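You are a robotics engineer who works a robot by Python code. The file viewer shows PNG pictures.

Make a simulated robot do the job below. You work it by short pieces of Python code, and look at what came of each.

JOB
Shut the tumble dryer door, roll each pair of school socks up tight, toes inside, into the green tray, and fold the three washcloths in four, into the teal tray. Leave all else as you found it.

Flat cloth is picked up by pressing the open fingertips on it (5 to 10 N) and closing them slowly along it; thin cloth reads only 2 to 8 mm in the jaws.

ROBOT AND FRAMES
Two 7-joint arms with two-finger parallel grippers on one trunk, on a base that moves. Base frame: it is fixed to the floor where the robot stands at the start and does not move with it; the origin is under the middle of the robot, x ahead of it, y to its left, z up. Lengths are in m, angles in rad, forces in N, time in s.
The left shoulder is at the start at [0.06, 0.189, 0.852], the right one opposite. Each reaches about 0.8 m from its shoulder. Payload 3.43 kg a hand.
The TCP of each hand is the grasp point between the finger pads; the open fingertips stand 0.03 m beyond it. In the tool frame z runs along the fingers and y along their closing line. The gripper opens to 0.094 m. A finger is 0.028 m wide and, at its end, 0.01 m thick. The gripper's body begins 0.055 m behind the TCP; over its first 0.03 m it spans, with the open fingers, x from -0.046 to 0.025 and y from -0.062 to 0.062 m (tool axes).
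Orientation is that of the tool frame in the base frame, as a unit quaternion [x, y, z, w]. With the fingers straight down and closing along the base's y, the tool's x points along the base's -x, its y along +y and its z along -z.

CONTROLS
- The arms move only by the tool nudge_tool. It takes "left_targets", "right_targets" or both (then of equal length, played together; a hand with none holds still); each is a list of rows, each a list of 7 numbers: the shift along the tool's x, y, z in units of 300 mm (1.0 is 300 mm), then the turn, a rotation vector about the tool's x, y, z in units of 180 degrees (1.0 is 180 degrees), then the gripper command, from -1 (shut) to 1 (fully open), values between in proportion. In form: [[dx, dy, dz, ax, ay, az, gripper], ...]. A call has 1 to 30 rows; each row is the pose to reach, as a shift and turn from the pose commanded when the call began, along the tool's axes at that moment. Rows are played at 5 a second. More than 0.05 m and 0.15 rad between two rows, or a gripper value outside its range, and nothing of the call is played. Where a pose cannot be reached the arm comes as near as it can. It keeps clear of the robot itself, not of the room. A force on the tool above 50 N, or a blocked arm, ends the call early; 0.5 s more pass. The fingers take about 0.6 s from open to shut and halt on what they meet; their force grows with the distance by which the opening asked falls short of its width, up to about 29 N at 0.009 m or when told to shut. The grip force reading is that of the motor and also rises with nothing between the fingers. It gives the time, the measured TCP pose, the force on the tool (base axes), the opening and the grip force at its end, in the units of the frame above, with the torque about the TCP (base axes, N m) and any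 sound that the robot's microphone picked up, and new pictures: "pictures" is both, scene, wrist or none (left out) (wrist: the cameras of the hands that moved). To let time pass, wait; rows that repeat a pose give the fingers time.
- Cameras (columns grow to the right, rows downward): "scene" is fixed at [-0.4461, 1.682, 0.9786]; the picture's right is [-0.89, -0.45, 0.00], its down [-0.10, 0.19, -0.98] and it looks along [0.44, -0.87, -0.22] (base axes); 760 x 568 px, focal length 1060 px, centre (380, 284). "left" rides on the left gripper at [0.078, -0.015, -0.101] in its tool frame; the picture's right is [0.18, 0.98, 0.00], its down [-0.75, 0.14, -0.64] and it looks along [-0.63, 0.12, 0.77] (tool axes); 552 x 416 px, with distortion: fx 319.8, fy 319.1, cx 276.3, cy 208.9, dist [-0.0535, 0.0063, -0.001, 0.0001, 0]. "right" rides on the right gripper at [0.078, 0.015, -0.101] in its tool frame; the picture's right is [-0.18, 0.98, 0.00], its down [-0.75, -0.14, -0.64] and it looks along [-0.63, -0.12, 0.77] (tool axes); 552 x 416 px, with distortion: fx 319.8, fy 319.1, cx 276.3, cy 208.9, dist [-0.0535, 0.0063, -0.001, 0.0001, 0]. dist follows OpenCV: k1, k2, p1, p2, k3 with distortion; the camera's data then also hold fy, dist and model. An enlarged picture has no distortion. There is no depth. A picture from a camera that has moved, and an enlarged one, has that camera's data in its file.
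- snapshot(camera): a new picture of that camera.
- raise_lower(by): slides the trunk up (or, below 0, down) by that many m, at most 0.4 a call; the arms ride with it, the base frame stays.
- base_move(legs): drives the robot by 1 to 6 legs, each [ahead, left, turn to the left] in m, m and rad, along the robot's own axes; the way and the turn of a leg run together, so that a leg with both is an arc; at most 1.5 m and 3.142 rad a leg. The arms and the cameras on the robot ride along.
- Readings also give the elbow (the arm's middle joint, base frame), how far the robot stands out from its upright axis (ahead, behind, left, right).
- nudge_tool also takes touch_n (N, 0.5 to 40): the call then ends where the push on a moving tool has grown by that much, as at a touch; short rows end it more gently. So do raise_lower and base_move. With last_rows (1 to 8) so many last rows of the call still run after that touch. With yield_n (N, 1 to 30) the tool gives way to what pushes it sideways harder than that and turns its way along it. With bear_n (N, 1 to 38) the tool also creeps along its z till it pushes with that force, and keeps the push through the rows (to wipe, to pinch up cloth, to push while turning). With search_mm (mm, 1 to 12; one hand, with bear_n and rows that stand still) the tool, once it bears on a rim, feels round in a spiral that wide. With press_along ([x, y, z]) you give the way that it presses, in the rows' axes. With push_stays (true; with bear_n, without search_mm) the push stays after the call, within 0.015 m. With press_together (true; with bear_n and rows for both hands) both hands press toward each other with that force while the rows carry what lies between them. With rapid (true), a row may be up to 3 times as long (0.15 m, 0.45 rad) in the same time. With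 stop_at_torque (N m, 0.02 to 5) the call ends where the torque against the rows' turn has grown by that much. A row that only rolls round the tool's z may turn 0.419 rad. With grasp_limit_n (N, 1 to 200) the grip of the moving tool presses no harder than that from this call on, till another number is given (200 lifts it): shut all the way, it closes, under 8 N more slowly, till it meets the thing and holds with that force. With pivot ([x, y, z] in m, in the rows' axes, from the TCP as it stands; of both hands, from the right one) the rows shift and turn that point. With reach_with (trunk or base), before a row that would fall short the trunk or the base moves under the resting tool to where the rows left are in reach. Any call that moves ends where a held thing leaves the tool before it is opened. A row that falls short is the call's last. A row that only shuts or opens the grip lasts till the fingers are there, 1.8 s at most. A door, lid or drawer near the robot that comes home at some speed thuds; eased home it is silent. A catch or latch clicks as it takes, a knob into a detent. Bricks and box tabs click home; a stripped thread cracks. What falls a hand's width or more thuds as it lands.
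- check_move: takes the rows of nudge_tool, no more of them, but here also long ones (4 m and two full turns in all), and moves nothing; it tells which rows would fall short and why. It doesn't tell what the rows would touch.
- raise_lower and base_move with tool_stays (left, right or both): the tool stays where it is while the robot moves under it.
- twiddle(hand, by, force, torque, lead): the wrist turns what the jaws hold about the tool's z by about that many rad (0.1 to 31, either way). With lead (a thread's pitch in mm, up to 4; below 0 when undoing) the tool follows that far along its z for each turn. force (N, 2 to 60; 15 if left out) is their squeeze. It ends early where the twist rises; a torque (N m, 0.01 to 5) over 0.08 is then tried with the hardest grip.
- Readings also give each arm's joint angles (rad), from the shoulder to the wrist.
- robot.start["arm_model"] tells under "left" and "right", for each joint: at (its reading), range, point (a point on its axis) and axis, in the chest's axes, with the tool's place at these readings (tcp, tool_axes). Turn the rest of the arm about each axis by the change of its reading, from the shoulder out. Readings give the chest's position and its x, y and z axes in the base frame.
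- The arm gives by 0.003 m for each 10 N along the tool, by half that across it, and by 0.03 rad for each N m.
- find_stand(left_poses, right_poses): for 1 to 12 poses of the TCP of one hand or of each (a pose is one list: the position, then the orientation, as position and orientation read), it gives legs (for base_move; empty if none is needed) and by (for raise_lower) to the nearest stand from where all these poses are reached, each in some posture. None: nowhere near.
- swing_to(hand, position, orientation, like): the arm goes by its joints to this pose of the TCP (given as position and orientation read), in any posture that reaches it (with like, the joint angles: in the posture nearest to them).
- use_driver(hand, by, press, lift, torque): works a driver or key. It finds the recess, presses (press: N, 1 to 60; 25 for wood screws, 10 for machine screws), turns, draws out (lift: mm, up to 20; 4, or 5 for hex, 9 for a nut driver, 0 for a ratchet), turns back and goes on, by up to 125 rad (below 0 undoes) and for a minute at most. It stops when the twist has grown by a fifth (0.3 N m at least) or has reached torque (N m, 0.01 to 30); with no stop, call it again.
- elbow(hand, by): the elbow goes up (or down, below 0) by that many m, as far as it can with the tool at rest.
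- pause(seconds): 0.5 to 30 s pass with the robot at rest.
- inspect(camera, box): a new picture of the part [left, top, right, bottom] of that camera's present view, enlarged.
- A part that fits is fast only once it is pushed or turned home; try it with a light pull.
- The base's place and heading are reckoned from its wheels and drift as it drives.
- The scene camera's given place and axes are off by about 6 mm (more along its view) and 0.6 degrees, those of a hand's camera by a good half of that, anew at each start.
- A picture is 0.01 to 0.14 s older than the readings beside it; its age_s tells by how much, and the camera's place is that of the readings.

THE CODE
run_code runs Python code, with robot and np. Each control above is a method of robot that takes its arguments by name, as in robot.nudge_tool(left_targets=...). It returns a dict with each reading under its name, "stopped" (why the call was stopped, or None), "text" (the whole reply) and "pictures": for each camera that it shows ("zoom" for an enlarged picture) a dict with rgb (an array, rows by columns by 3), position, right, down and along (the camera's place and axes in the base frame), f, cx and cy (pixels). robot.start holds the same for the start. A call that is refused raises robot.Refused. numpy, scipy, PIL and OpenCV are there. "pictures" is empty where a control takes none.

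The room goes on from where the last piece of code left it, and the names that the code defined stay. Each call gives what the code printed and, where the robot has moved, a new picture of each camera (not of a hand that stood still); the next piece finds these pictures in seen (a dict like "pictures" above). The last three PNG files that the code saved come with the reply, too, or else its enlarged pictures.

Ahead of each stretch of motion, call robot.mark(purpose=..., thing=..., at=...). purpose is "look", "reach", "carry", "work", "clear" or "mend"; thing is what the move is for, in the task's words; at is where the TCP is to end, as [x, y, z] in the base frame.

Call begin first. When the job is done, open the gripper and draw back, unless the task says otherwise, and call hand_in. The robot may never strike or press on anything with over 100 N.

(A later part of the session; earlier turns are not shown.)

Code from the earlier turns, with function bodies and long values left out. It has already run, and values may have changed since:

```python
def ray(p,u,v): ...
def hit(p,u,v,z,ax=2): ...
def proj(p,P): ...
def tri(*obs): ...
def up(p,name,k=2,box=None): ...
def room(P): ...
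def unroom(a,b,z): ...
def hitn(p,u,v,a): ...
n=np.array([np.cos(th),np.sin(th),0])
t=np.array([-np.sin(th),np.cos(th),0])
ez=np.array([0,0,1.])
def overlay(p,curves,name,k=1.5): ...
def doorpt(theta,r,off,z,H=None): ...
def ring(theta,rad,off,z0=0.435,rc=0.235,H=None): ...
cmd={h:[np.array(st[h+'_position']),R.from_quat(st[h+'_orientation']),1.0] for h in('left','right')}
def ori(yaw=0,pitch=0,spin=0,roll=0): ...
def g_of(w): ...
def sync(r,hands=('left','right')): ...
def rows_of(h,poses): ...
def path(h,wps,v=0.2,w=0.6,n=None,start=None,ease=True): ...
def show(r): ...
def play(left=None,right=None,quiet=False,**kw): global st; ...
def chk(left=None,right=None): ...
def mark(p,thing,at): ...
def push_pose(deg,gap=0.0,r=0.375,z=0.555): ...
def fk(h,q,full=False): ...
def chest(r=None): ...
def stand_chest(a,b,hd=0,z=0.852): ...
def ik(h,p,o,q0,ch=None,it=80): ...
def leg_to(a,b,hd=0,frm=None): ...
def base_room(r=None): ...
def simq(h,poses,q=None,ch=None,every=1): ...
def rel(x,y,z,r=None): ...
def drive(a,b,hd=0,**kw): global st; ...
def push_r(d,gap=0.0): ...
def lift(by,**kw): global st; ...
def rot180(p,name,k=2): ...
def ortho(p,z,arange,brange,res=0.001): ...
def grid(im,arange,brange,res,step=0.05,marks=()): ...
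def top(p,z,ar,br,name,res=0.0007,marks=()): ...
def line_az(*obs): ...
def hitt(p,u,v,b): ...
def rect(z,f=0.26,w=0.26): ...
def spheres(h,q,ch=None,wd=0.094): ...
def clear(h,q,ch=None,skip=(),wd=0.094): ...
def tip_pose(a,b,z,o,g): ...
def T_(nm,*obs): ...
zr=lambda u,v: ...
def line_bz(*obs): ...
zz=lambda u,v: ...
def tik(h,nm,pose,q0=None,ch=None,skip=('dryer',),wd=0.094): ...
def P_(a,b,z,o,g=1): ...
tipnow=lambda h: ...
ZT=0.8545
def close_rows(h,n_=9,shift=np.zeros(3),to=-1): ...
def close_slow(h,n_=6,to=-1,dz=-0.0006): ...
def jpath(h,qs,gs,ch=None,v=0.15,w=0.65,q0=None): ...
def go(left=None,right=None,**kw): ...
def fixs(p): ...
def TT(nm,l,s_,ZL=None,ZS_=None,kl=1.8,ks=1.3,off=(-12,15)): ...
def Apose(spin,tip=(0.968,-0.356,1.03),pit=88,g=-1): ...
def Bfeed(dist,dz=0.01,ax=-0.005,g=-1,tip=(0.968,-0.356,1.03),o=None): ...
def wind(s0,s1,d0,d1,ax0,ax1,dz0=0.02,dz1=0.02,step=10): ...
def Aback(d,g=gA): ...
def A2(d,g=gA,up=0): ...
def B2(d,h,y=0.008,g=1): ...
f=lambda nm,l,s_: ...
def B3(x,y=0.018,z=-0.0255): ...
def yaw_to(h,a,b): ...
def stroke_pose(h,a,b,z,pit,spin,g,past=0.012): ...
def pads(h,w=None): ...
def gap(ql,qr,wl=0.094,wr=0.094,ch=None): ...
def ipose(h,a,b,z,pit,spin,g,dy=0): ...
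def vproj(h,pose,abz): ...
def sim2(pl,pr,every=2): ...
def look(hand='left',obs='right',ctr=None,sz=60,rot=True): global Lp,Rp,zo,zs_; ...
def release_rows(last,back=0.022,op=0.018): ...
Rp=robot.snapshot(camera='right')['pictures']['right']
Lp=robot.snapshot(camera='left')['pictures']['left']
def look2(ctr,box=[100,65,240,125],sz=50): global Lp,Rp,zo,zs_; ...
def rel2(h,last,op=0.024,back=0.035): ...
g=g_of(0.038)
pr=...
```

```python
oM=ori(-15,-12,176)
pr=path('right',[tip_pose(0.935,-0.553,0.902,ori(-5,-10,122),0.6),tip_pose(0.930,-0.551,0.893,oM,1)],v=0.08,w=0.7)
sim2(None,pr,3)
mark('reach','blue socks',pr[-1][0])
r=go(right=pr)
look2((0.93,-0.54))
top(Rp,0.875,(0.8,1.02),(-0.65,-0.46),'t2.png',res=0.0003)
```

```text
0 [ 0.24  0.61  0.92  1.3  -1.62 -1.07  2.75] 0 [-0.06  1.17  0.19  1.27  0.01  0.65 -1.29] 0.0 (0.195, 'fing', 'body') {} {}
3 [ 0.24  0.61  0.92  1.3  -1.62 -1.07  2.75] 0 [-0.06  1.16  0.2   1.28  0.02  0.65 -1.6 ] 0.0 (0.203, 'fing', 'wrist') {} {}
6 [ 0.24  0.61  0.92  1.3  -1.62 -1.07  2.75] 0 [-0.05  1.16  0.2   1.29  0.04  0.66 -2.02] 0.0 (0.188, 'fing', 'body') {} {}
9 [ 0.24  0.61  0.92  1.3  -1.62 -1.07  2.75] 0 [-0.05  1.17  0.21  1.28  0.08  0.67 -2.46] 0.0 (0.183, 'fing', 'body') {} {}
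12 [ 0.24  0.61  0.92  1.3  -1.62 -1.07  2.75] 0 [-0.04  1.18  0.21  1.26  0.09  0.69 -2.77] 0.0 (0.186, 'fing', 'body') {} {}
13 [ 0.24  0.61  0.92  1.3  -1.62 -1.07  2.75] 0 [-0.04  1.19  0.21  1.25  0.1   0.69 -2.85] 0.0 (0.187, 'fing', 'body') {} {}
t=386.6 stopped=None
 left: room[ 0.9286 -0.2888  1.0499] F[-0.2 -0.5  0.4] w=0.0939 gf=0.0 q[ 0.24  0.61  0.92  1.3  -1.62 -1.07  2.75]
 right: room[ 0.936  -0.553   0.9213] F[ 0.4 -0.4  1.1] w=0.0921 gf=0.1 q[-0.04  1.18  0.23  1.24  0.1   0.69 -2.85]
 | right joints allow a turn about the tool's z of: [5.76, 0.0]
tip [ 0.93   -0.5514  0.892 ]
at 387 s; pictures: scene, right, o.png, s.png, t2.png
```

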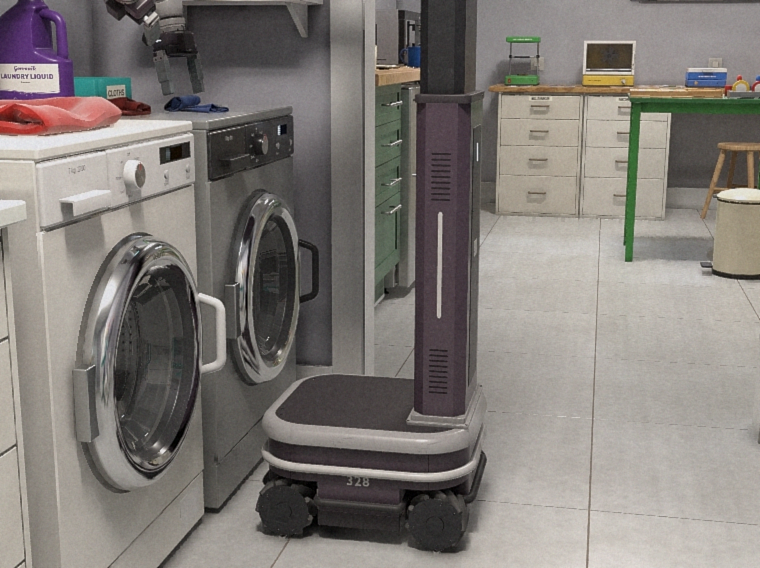

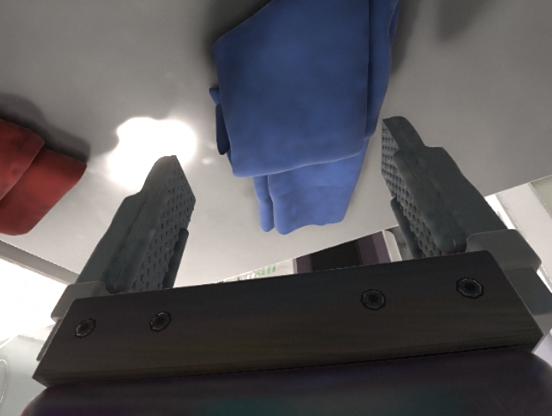

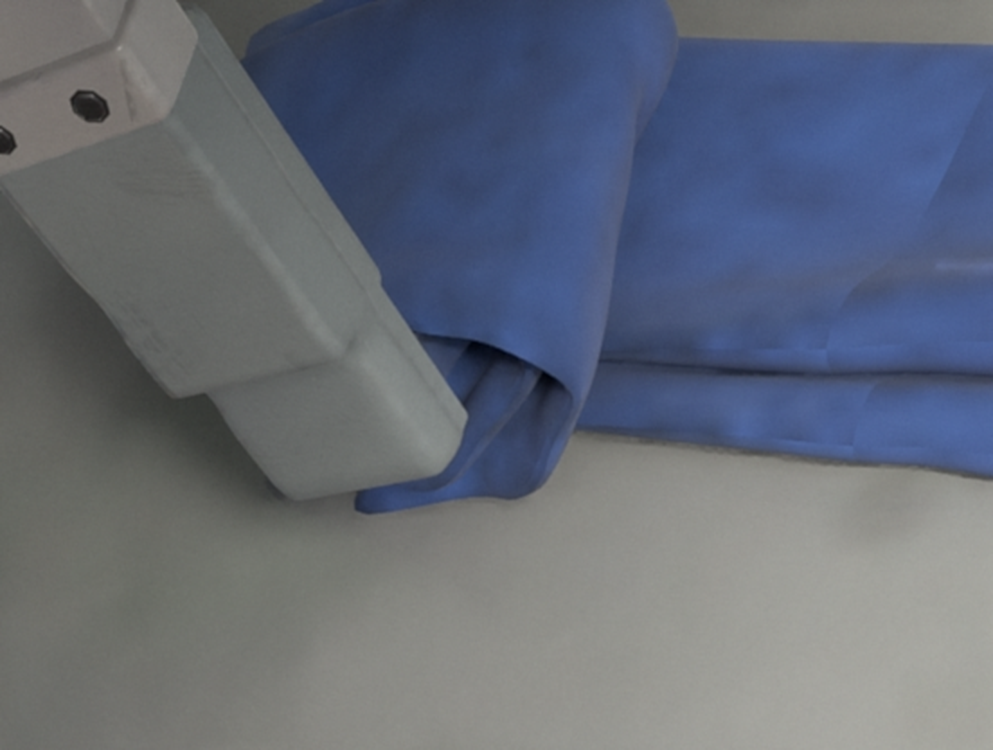

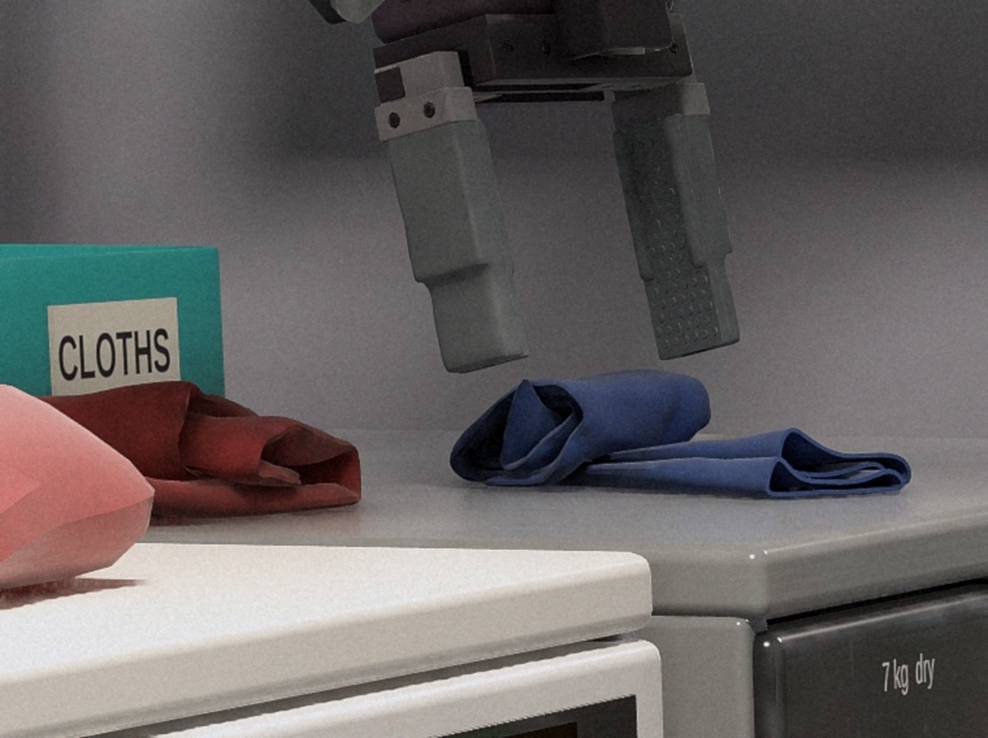

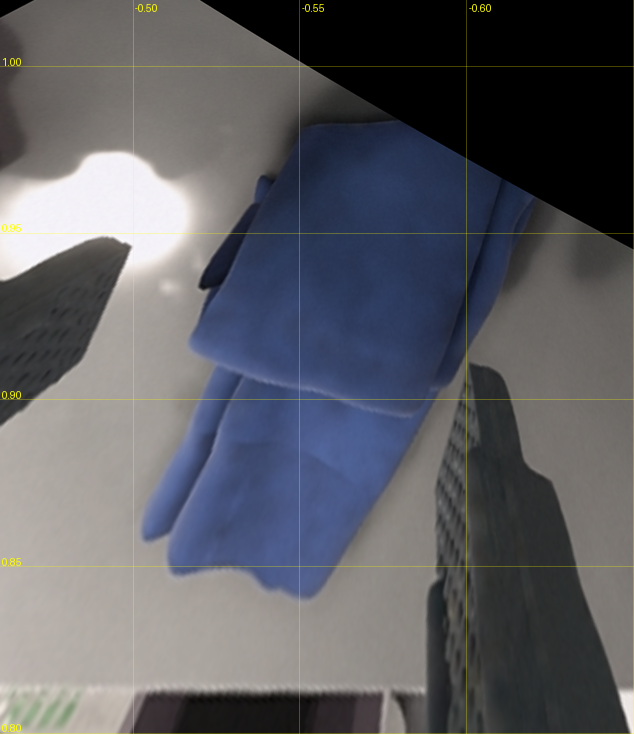

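```python
print(tipnow('right'))
look2((0.93,-0.555))
```

```text
[ 0.93   -0.5514  0.892 ]
tip [ 0.93   -0.5514  0.892 ]
at 387 s; pictures: h.png, o.png, s.png
```

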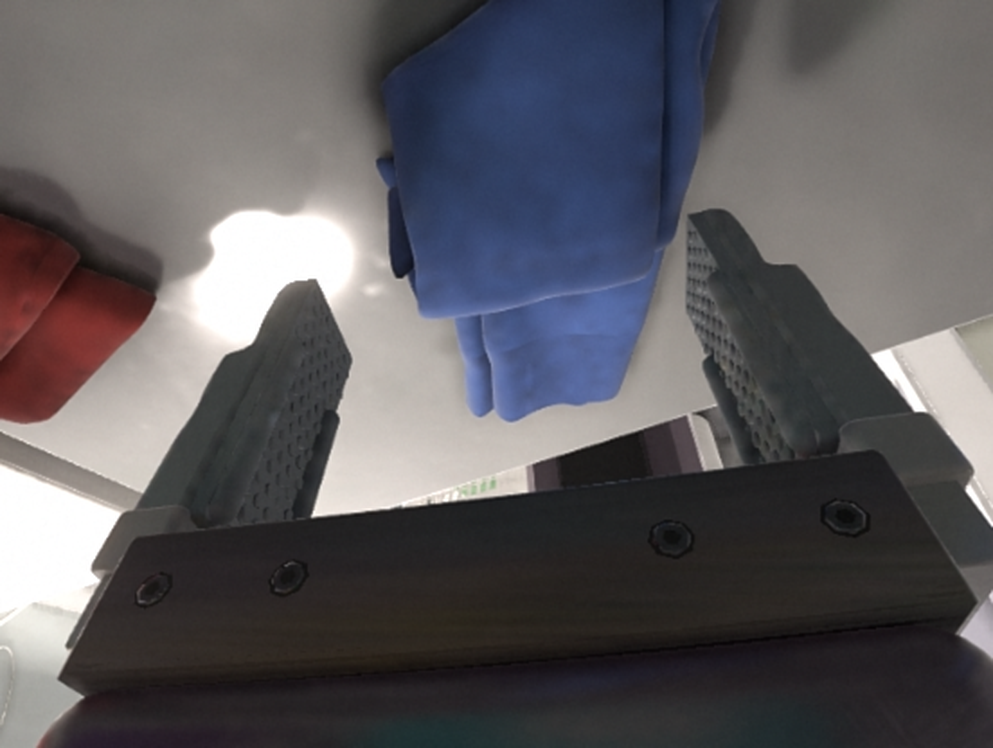

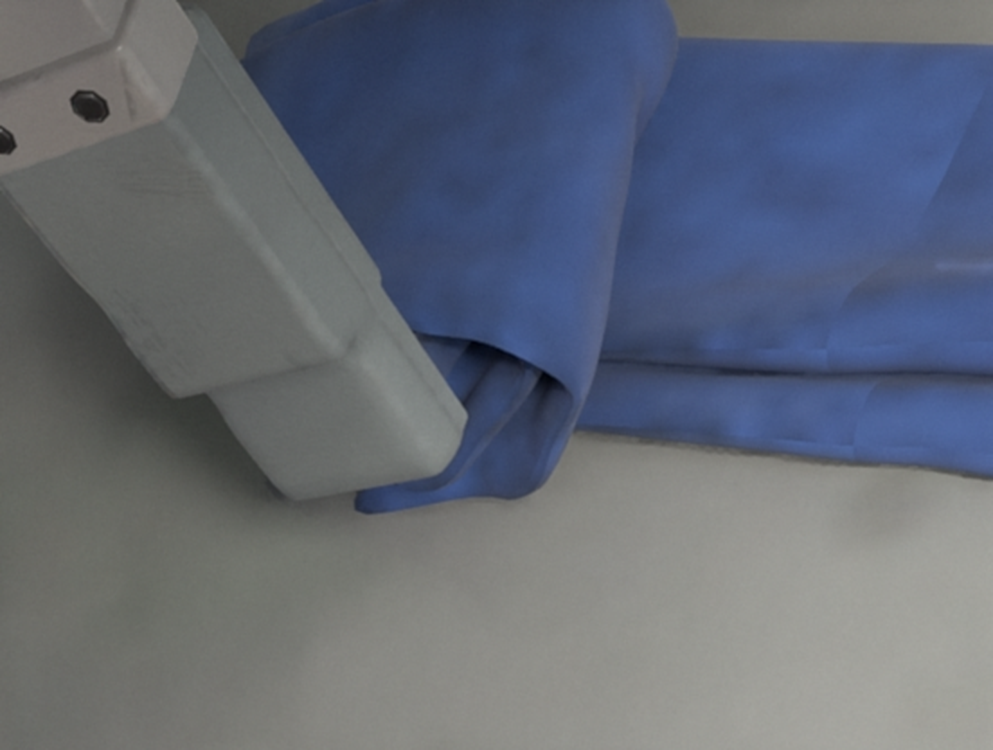

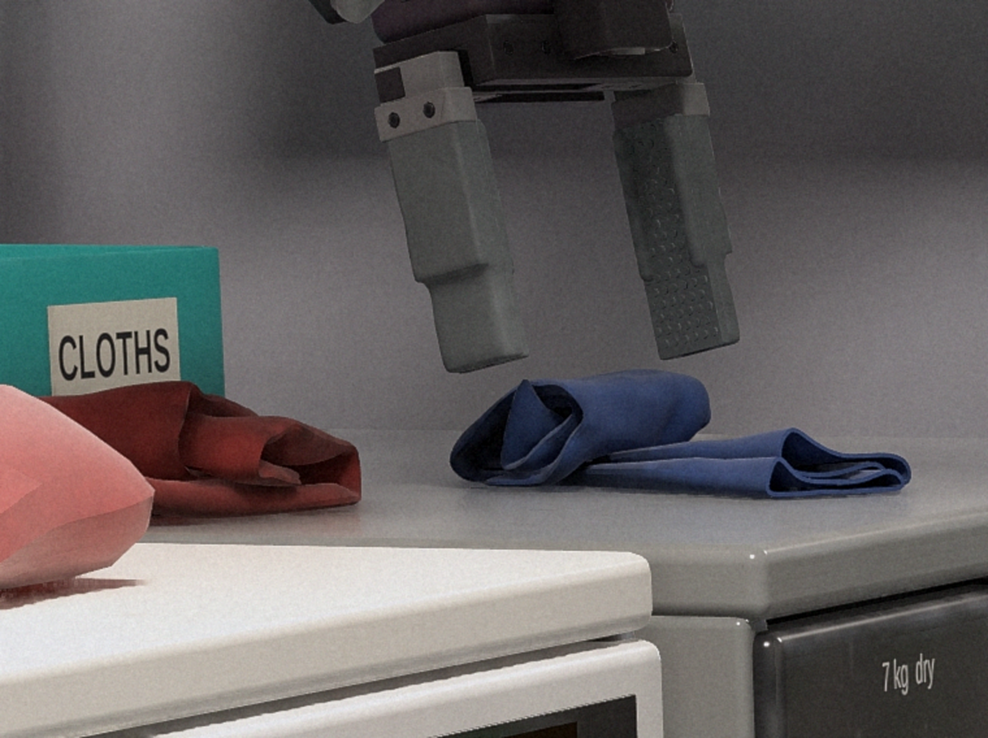

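```python
oM=ori(-15,-12,176)
mark('reach','blue school socks',tip_pose(0.924,-0.557,ZT+0.009,oM,0)[0])
p1=path('right',[tip_pose(0.927,-0.556,ZT+0.024,oM,1),tip_pose(0.924,-0.557,ZT+0.009,oM,1)],v=0.06)
p,o,_=p1[-1]
p1+=[(p,o,g_of(0.082)),(p,o,g_of(0.07)),(p,o,g_of(0.058)),(p,o,g_of(0.058))]
simq('right',p1,every=3)
go(right=p1)
look2((0.93,-0.555))
```

```text
0 [-0.03  1.2   0.23  1.22  0.1   0.68 -2.86] 0.0
3 [-0.03  1.25  0.24  1.19  0.1   0.66 -2.86] 0.0002
6 [-0.03  1.25  0.24  1.19  0.1   0.66 -2.86] 0.0002
t=389.1 stopped=None
 left: room[ 0.9286 -0.2888  1.0499] F[-0.2 -0.4  0.4] w=0.0939 gf=0.0 q[ 0.24  0.61  0.92  1.3  -1.62 -1.07  2.75]
 right: room[ 0.93   -0.5594  0.8928] F[ 0.  -0.3  0.9] w=0.0561 gf=0.2 q[-0.03  1.25  0.24  1.2   0.1   0.66 -2.87]
 | right joints allow a turn about the tool's z of: [5.76, 0.0]
tip [ 0.9239 -0.5579  0.8635]
at 389 s; pictures: scene, right, h.png, o.png, s.png
```

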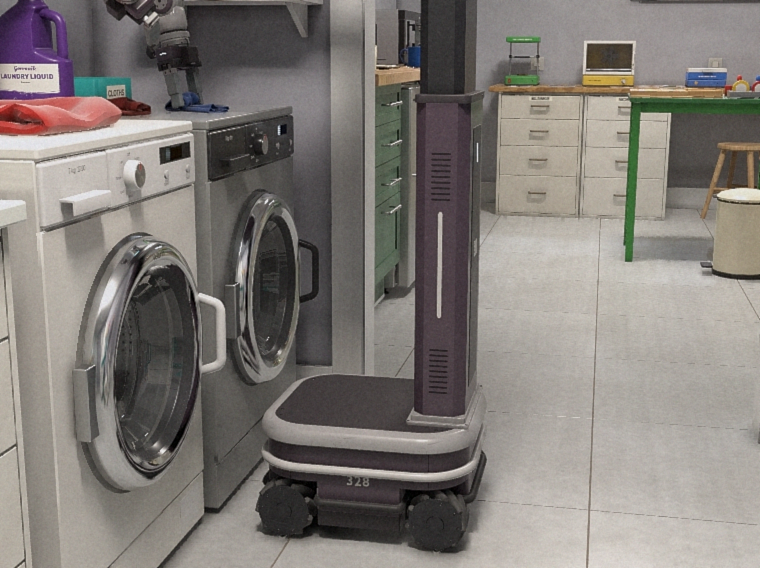

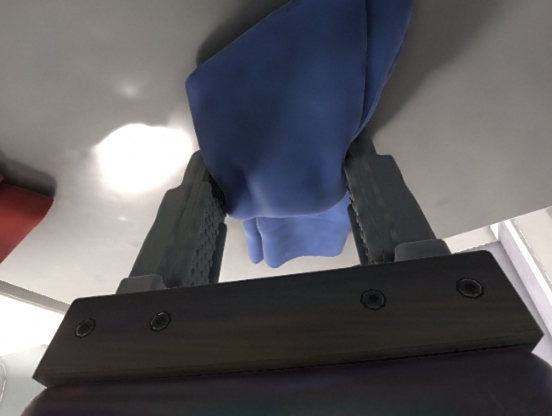

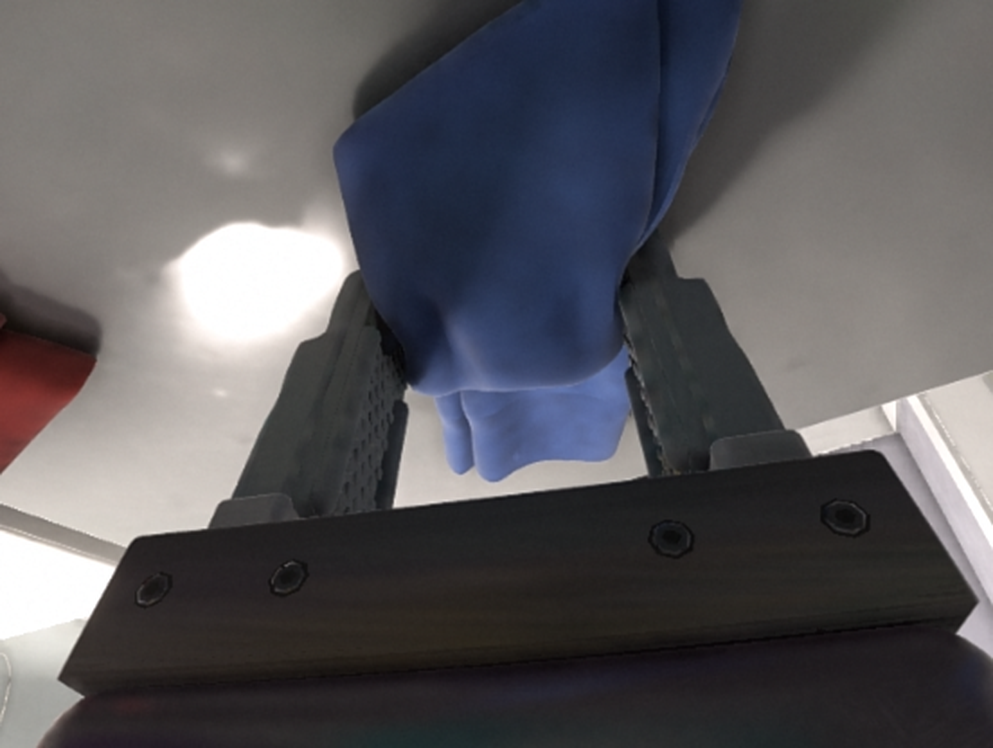

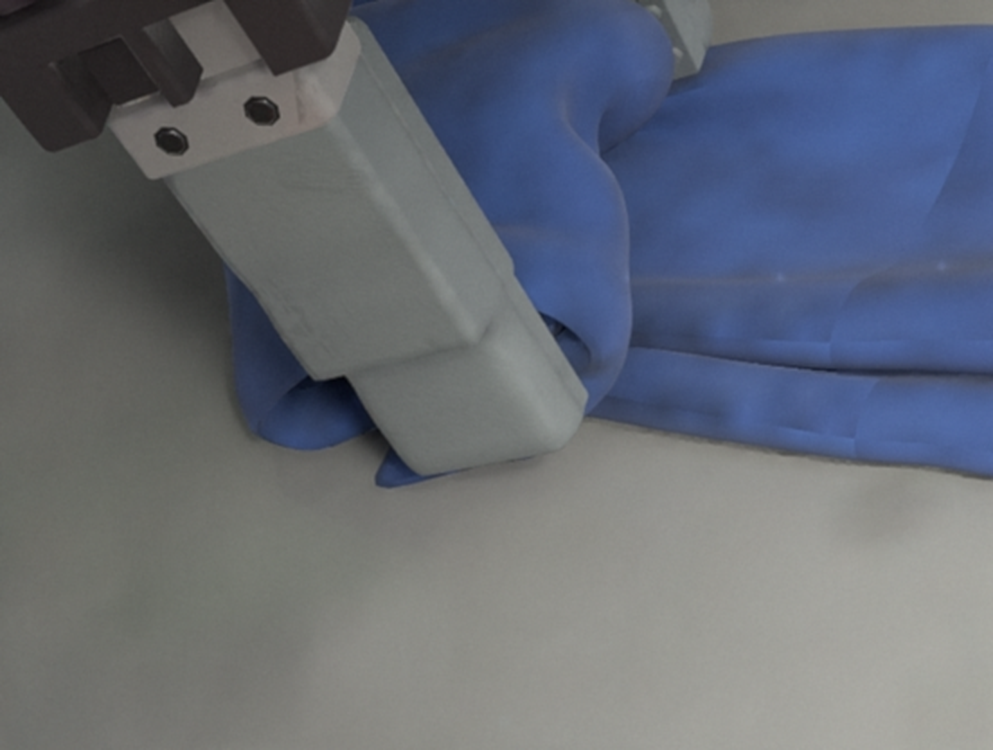

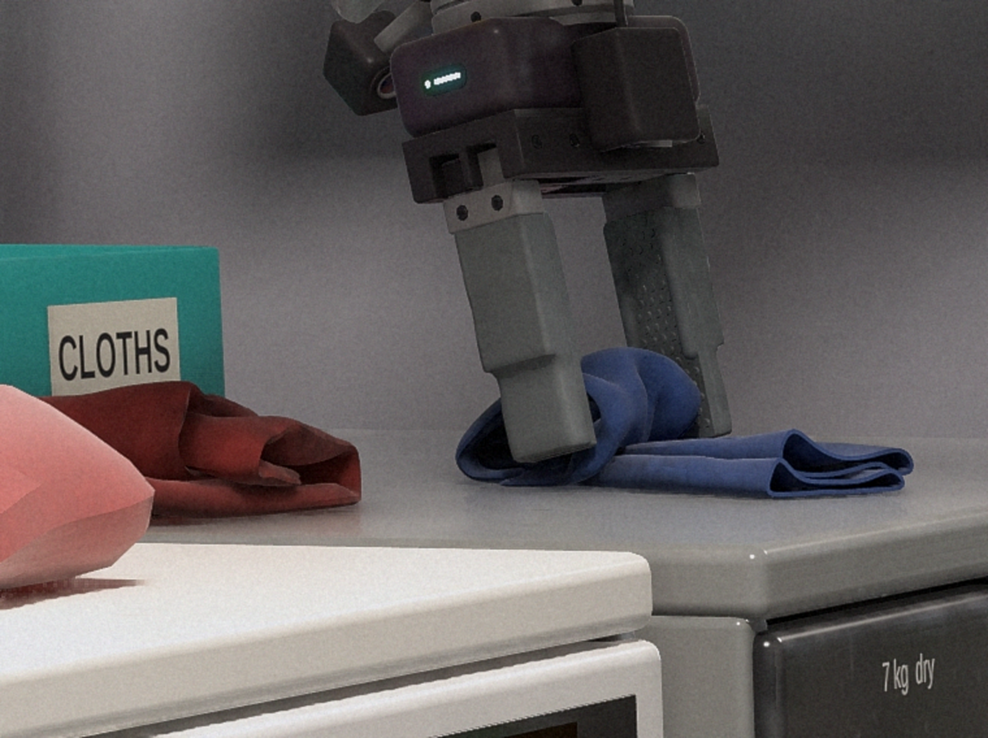

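```python
def cpose(a,b,z,o,g,d=0.018): return (unroom(a,b,z)-o.apply([0,0,d]),o,g)
g1=g_of(0.05)
W=[cpose(0.928,-0.559,ZT+0.022,ori(-10,-6,172),g1),
   cpose(0.935,-0.560,ZT+0.025,ori(0,14,165),g1),
   cpose(0.942,-0.561,ZT+0.026,ori(3,30,163),g1),
   cpose(0.950,-0.562,ZT+0.026,ori(0,48,166),g1),
   cpose(0.958,-0.563,ZT+0.026,ori(-8,66,174),g1)]
for w_ in W:
    y=w_[1].apply([0,1,0]);print(np.round([y@n,y@t,y[2]],2))
p,o,_=cmd['right']
pr=[(p,o,g1)]+path('right',W,v=0.1,w=0.55,start=(p,o,g1))
sim2(None,pr,1)
print(robot.check_move(right_targets=rows_of('right',pr))['text'])
```

```text
[-0.31 -0.95  0.01]
[-0.25 -0.97 -0.06]
[-0.2  -0.97 -0.15]
[-0.16 -0.97 -0.18]
[-0.18 -0.98 -0.1 ]
0 [ 0.24  0.61  0.92  1.3  -1.62 -1.07  2.75] 0 [-0.03  1.25  0.24  1.19  0.1   0.66 -2.86] 0.0 (0.194, 'fing', 'body') {} {}
1 [ 0.24  0.61  0.92  1.3  -1.62 -1.07  2.75] 0 [-0.04  1.2   0.28  1.25  0.07  0.55 -2.85] 0.0 (0.191, 'fing', 'body') {} {}
2 [ 0.24  0.61  0.92  1.3  -1.62 -1.07  2.75] 0 [-0.04  1.16  0.31  1.31  0.05  0.44 -2.83] 0.0 (0.189, 'fing', 'body') {} {}
3 [ 0.24  0.61  0.92  1.3  -1.62 -1.07  2.75] 0 [-0.05  1.11  0.35  1.37  0.04  0.31 -2.83] 0.0 (0.188, 'fing', 'body') {} {}
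4 [ 0.24  0.61  0.92  1.3  -1.62 -1.07  2.75] 0 [-0.05  1.06  0.4   1.42  0.01  0.16 -2.81] 0.0 (0.187, 'fing', 'body') {} {}
5 [ 0.24  0.61  0.92  1.3  -1.62 -1.07  2.75] 0 [-0.06  0.92  0.67  1.31 -0.2   0.05 -2.62] 0.0 (0.187, 'fing', 'body') {} {}
6 [ 0.24  0.61  0.92  1.3  -1.62 -1.07  2.75] 0 [-0.06  0.64  1.29  0.85 -0.19  0.06 -2.64] 0.0 (0.188, 'fing', 'body') {} {}
7 [ 0.24  0.61  0.92  1.3  -1.62 -1.07  2.75] 0 [-0.05  0.53  1.65  0.51 -0.19  0.03 -2.65] 0.0 (0.191, 'fing', 'body') {} {}
8 [ 0.24  0.61  0.92  1.3  -1.62 -1.07  2.75] 0 [-0.05  0.52  1.65  0.61  0.01 -0.18 -2.85] 0.0 (0.194, 'fing', 'body') {} {}
9 [ 0.24  0.61  0.92  1.3  -1.62 -1.07  2.75] 0 [-0.06  0.55  1.66  0.65  0.06 -0.37 -2.9 ] 0.0 (0.197, 'fing', 'body') {} {}
10 [ 0.24  0.61  0.92  1.3  -1.62 -1.07  2.75] 0 [-0.07  0.6   1.66  0.66  0.08 -0.55 -2.92] 0.0 (0.199, 'fing', 'body') {} {}
11 [ 0.24  0.61  0.92  1.3  -1.62 -1.07  2.75] 0 [-0.09  0.67  1.66  0.64  0.13 -0.69 -2.94] 0.0 (0.2, 'fing', 'body') {} {}
12 [ 0.24  0.61  0.92  1.3  -1.62 -1.07  2.75] 0 [-0.12  0.73  1.66  0.6   0.2  -0.8  -3.  ] 0.0 (0.198, 'fing', 'body') {} {}
13 [ 0.24  0.61  0.92  1.3  -1.62 -1.07  2.75] 0 [-0.14  0.85  1.47  0.78  0.25 -0.98 -3.  ] 0.0 (0.197, 'fing', 'body') {} {}
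14 [ 0.24  0.61  0.92  1.3  -1.62 -1.07  2.75] 0 [-0.17  0.97  1.29  0.92  0.28 -1.13 -3.  ] 0.0 (0.197, 'fing', 'body') {} {}
15 [ 0.24  0.61  0.92  1.3  -1.62 -1.07  2.75] 0 [-0.19  1.08  1.16  1.01  0.32 -1.25 -3.  ] 0.0 (0.196, 'fing', 'body') {} {}
every row is in reach
at 389 s; pictures: scene
```

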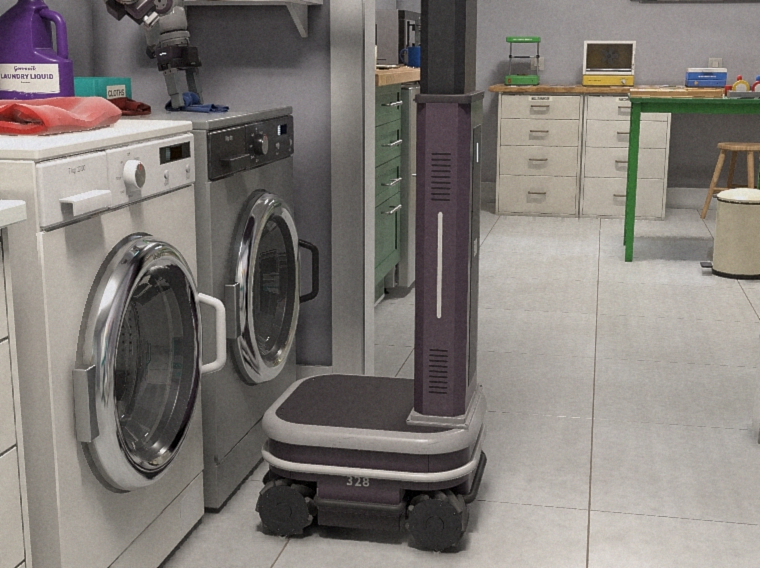

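```python
W=[cpose(0.928,-0.559,ZT+0.022,ori(-10,-6,172),g1),
   cpose(0.935,-0.560,ZT+0.025,ori(0,14,166),g1),
   cpose(0.942,-0.561,ZT+0.026,ori(2,30,167),g1),
   cpose(0.950,-0.562,ZT+0.026,ori(-1,48,171),g1),
   cpose(0.958,-0.563,ZT+0.026,ori(-5,66,175),g1)]
p,o,_=cmd['right']
pr=[(p,o,g1)]+path('right',W,v=0.1,w=0.55,start=(p,o,g1))
mark('work','blue school socks',W[-1][0])
go(right=pr)
look2((0.95,-0.56))
```

```text
t=393.7 stopped=None
 left: room[ 0.929  -0.2887  1.0497] F[ 0.1 -0.6  0.8] w=0.0939 gf=0.0 q[ 0.24  0.61  0.92  1.3  -1.62 -1.07  2.75]
 right: room[ 0.9411 -0.5617  0.8867] F[-2.3 -0.4 -0.4] w=0.0492 gf=0.5 q[-0.15  1.6   0.09  1.82  0.22 -1.52 -2.97]
 | right joints allow a turn about the tool's z of: [5.934, 0.0]
tip [ 0.9684 -0.564   0.8745]
at 394 s; pictures: scene, right, h.png, o.png, s.png
```

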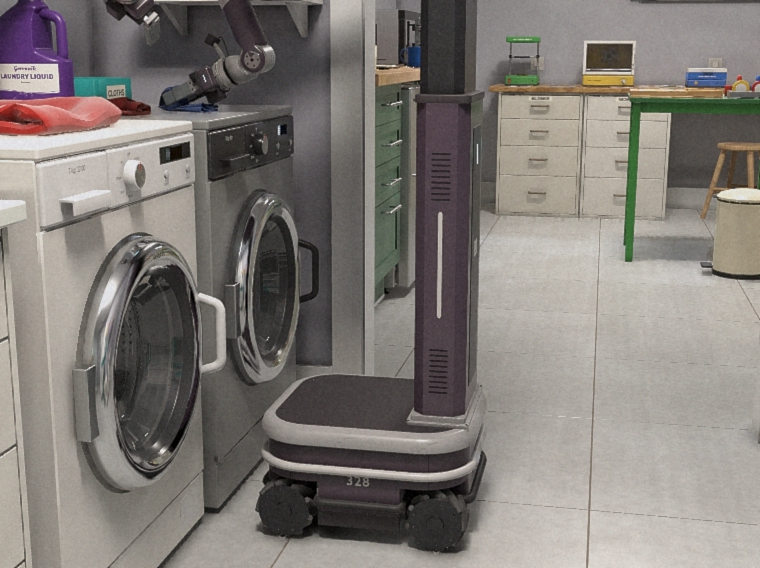

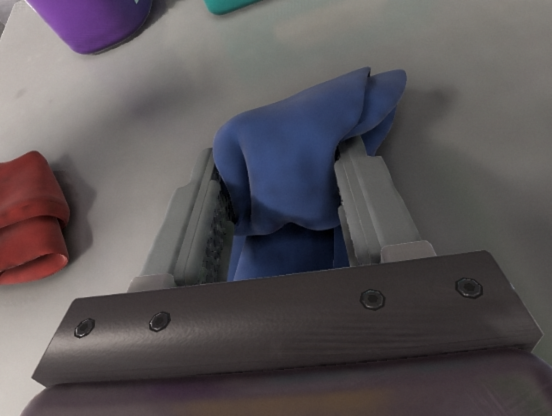

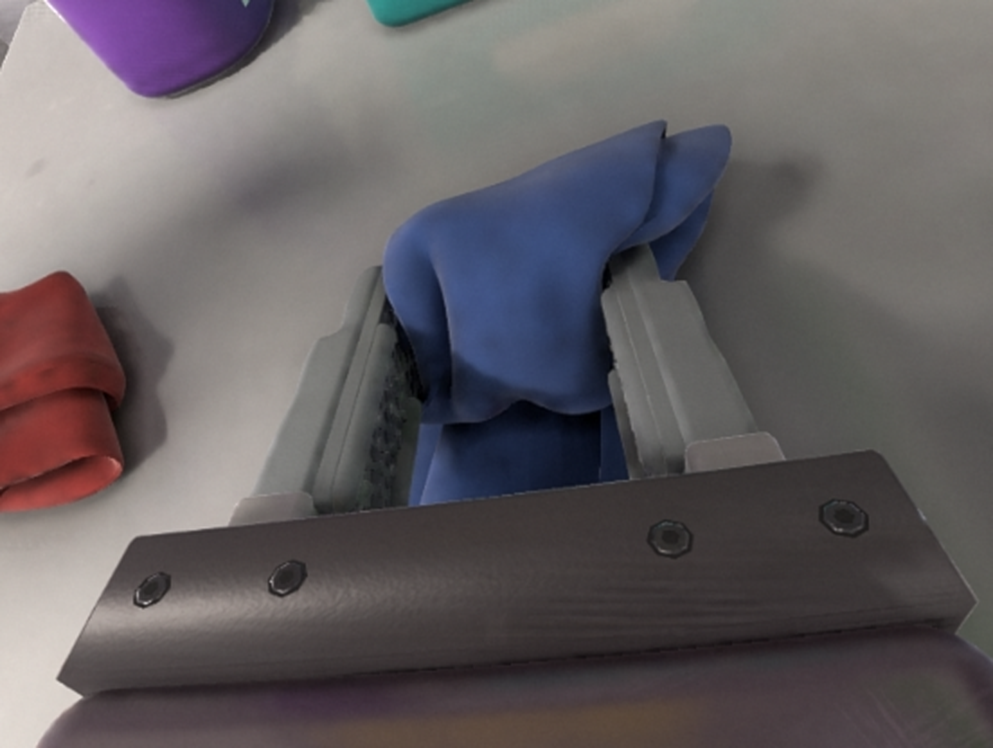

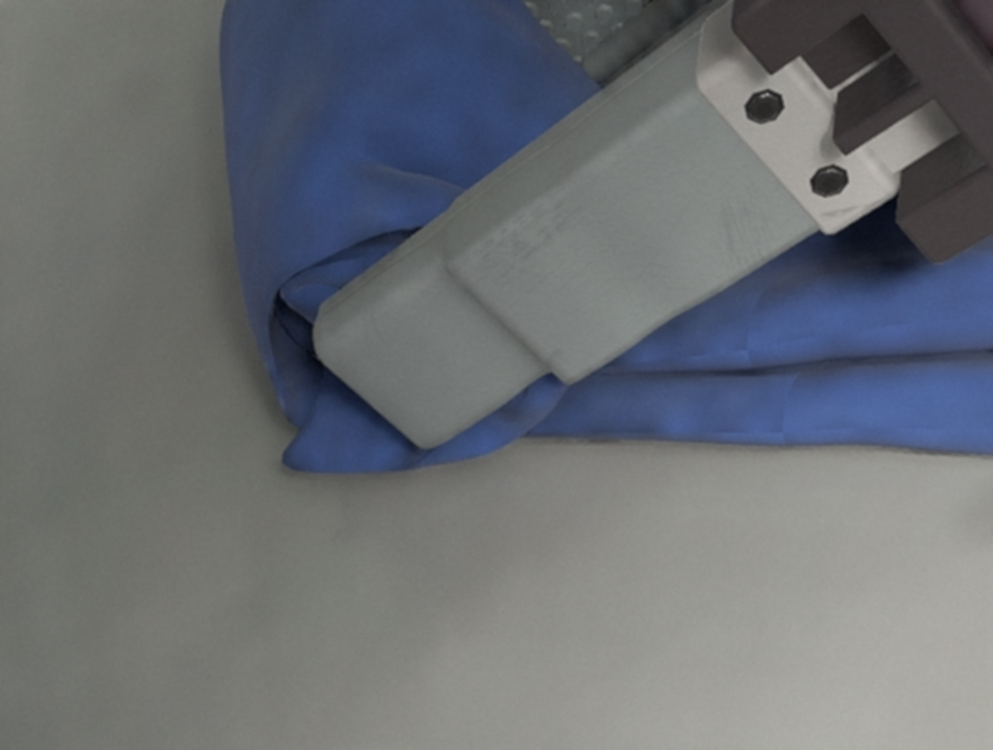

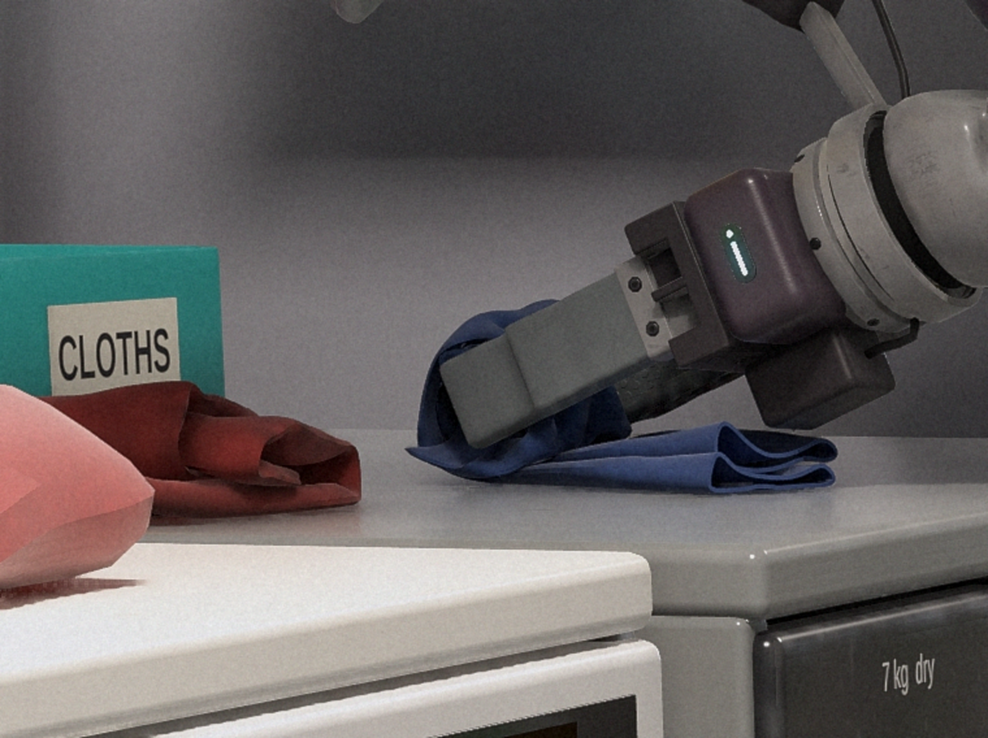

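```python
oE=cmd['right'][1]
pr=[cpose(0.958,-0.563,ZT+0.0235,ori(-5,64,175),g1),cpose(0.958,-0.563,ZT+0.023,ori(-5,63,175),g_of(0.07)),cpose(0.958,-0.563,ZT+0.023,ori(-5,63,175),1),cpose(0.958,-0.563,ZT+0.023,ori(-5,63,175),1)]
mark('work','blue school socks',pr[-1][0])
go(right=pr)
look2((0.95,-0.56))
```

```text
t=394.8 stopped=None
 left: room[ 0.9286 -0.2886  1.0498] F[ 0.  -0.6  0.9] w=0.0939 gf=0.1 q[ 0.24  0.61  0.92  1.3  -1.62 -1.07  2.75]
 right: room[ 0.9417 -0.5618  0.8855] F[-1.8 -0.3  1.5] w=0.0936 gf=0.1 q[-0.14  1.57  0.08  1.84  0.21 -1.45 -2.98]
 | right joints allow a turn about the tool's z of: [5.934, 0.0]
tip [ 0.9684 -0.564   0.8719]
at 395 s; pictures: scene, right, h.png, o.png, s.png
```

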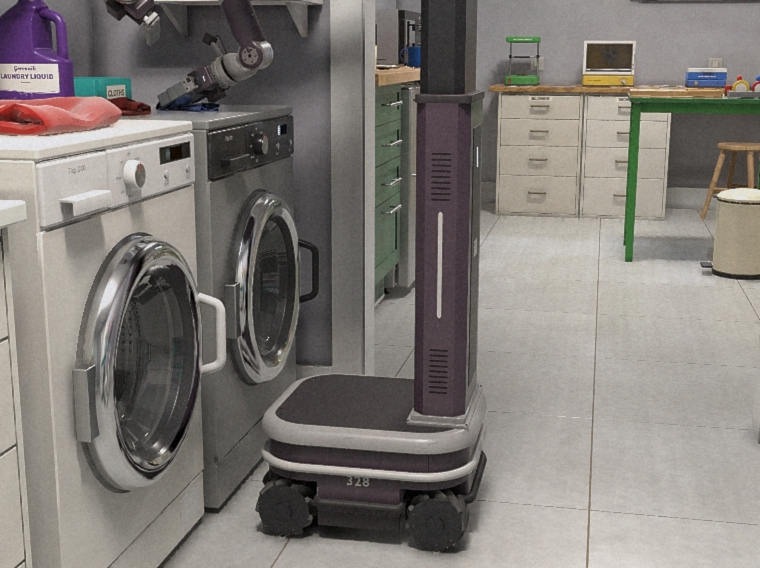

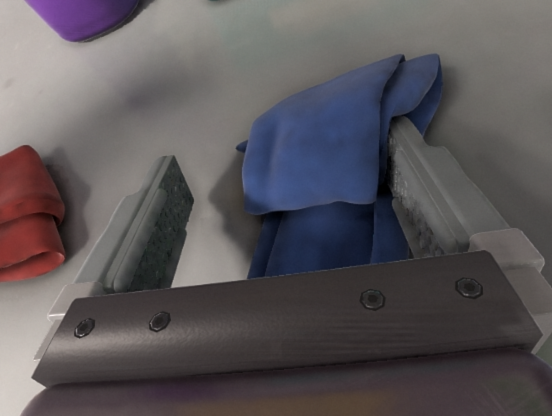

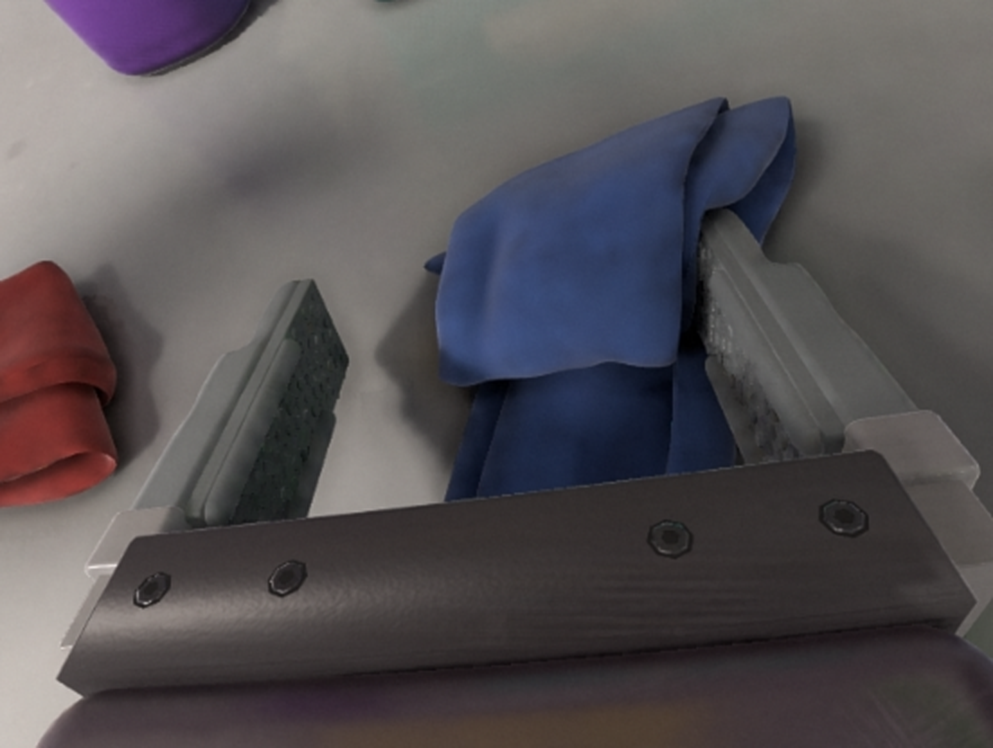

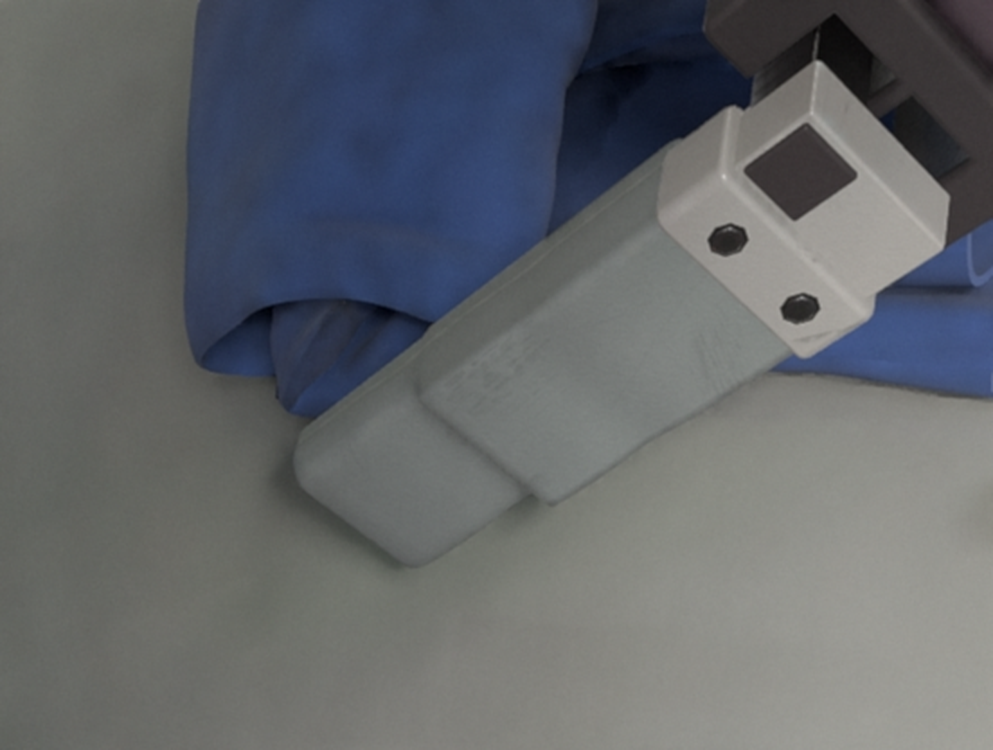

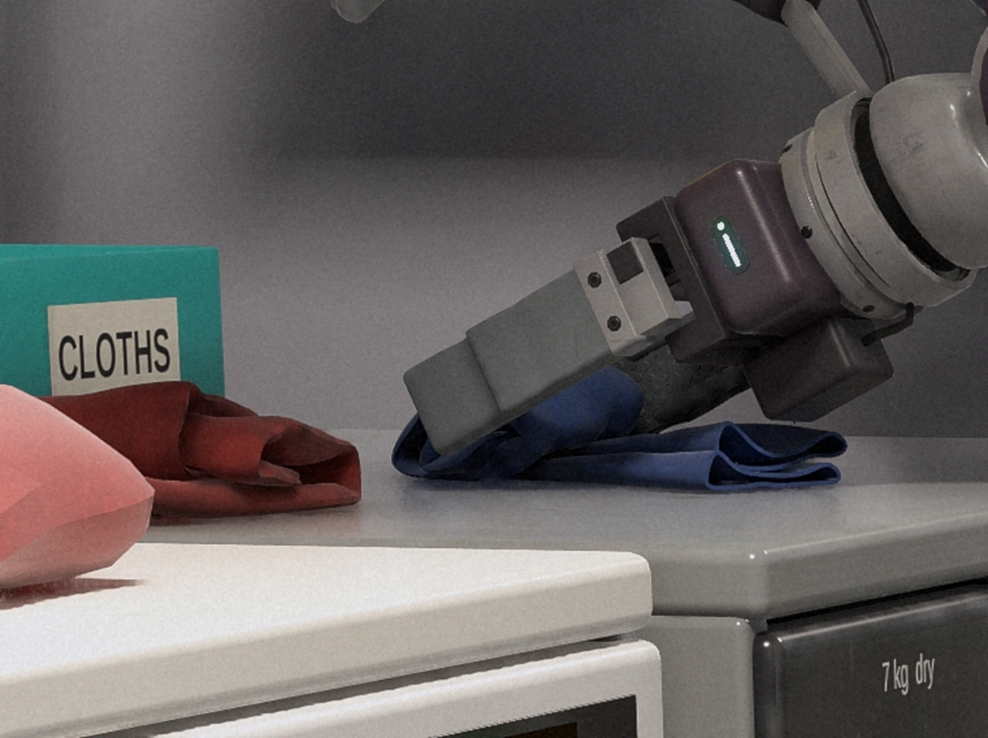

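```python
for nm,(u,v,z) in dict(rearL=(462,210,0.875),rearM=(560,155,0.875),rearR1=(725,100,0.877),rearR2=(790,100,0.872),frontL=(445,382,0.878),frontR=(675,362,0.88),prong=(425,265,0.865)).items():
    print(nm,room(hit(Rp,u/1.8,v/1.8,z)))
```

```text
rearL [ 0.993  -0.5585  0.875 ]
rearM [ 1.0007 -0.5887  0.875 ]
rearR1 [ 0.9993 -0.6342  0.877 ]
rearR2 [ 0.997  -0.6517  0.872 ]
frontL [ 0.942  -0.5458  0.878 ]
frontR [ 0.9302 -0.5972  0.88  ]
prong [ 0.9866 -0.5428  0.865 ]
at 395 s; pictures: none, as the robot has not moved
```

```python
p,o,g=cmd['right'];zv=o.apply([0,0,1]);yv=o.apply([0,1,0])
oP=ori(0,0,78)
W=[(p-zv*0.022+ez*0.004-t*0.004,o,1),
   ipose('right',0.945,-0.575,0.905,48,160,0.6),
   ipose('right',0.965,-0.585,0.915,27,125,0.1),
   ipose('right',0.992,-0.596,0.90,0,80,g_of(0.036))]
pr=path('right',W,v=0.12,w=0.7)
sim2(None,pr,2)
mark('reach','blue school socks',W[-1][0])
go(right=pr)
look2((0.96,-0.58))
top(Rp,0.875,(0.84,1.06),(-0.69,-0.5),'t.png',res=0.0003)
```

```text
0 [ 0.24  0.61  0.92  1.3  -1.62 -1.07  2.75] 0 [-0.15  1.55  0.1   1.89  0.21 -1.49 -2.96] 0.0 (0.2, 'fing', 'body') {} {}
2 [ 0.24  0.61  0.92  1.3  -1.62 -1.07  2.75] 0 [-0.1   1.45  0.1   2.    0.14 -1.42 -2.91] 0.0 (0.203, 'fing', 'body') {} {}
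4 [ 0.24  0.61  0.92  1.3  -1.62 -1.07  2.75] 0 [-0.02  1.33  0.07  2.09  0.01 -1.19 -2.81] 0.0 (0.207, 'fing', 'body') {} {}
6 [ 0.24  0.61  0.92  1.3  -1.62 -1.07  2.75] 0 [-0.03  1.25  0.02  2.11  0.04 -0.95 -2.61] 0.0 (0.2, 'fing', 'body') {} {}
8 [ 0.24  0.61  0.92  1.3  -1.62 -1.07  2.75] 0 [-0.01  1.2  -0.05  2.07  0.05 -0.66 -2.39] 0.0 (0.204, 'fing', 'body') {} {}
10 [ 0.24  0.61  0.92  1.3  -1.62 -1.07  2.75] 0 [ 0.    1.2  -0.11  1.98  0.05 -0.36 -2.15] 0.0 (0.214, 'fing', 'body') {} {}
12 [ 0.24  0.61  0.92  1.3  -1.62 -1.07  2.75] 0 [-0.01  1.24 -0.18  1.87  0.54 -0.09 -2.41] 0.0 (0.218, 'fing', 'body') {} {}
14 [ 0.24  0.61  0.92  1.3  -1.62 -1.07  2.75] 0 [ 0.01  1.27 -0.21  1.85  1.32 -0.03 -3.  ] 0.025 (0.231, 'fing', 'body') {} {}
16 [ 0.24  0.61  0.92  1.3  -1.62 -1.07  2.75] 0 [ 0.02  1.35 -0.34  1.91  1.47 -0.02 -3.  ] 0.053 (0.236, 'fing', 'body') {} {}
18 [ 0.24  0.61  0.92  1.3  -1.62 -1.07  2.75] 0 [ 0.03  1.37 -0.34  1.91  1.61 -0.   -3.  ] 0.076 (0.233, 'fing', 'body') {} {}
NOT PLAYED: right hand would fall short: row 14, 15, 16, 17, 18, 19 (row 14: the arm can't take that pose from this posture; short by 0.004 m and 0.087 rad; another posture of the arm reaches the last pose; with reach_with the robot looks for a place from which the rows are in reach)
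tip [ 0.9684 -0.564   0.8719]
at 395 s; pictures: scene, o.png, s.png, t.png
```

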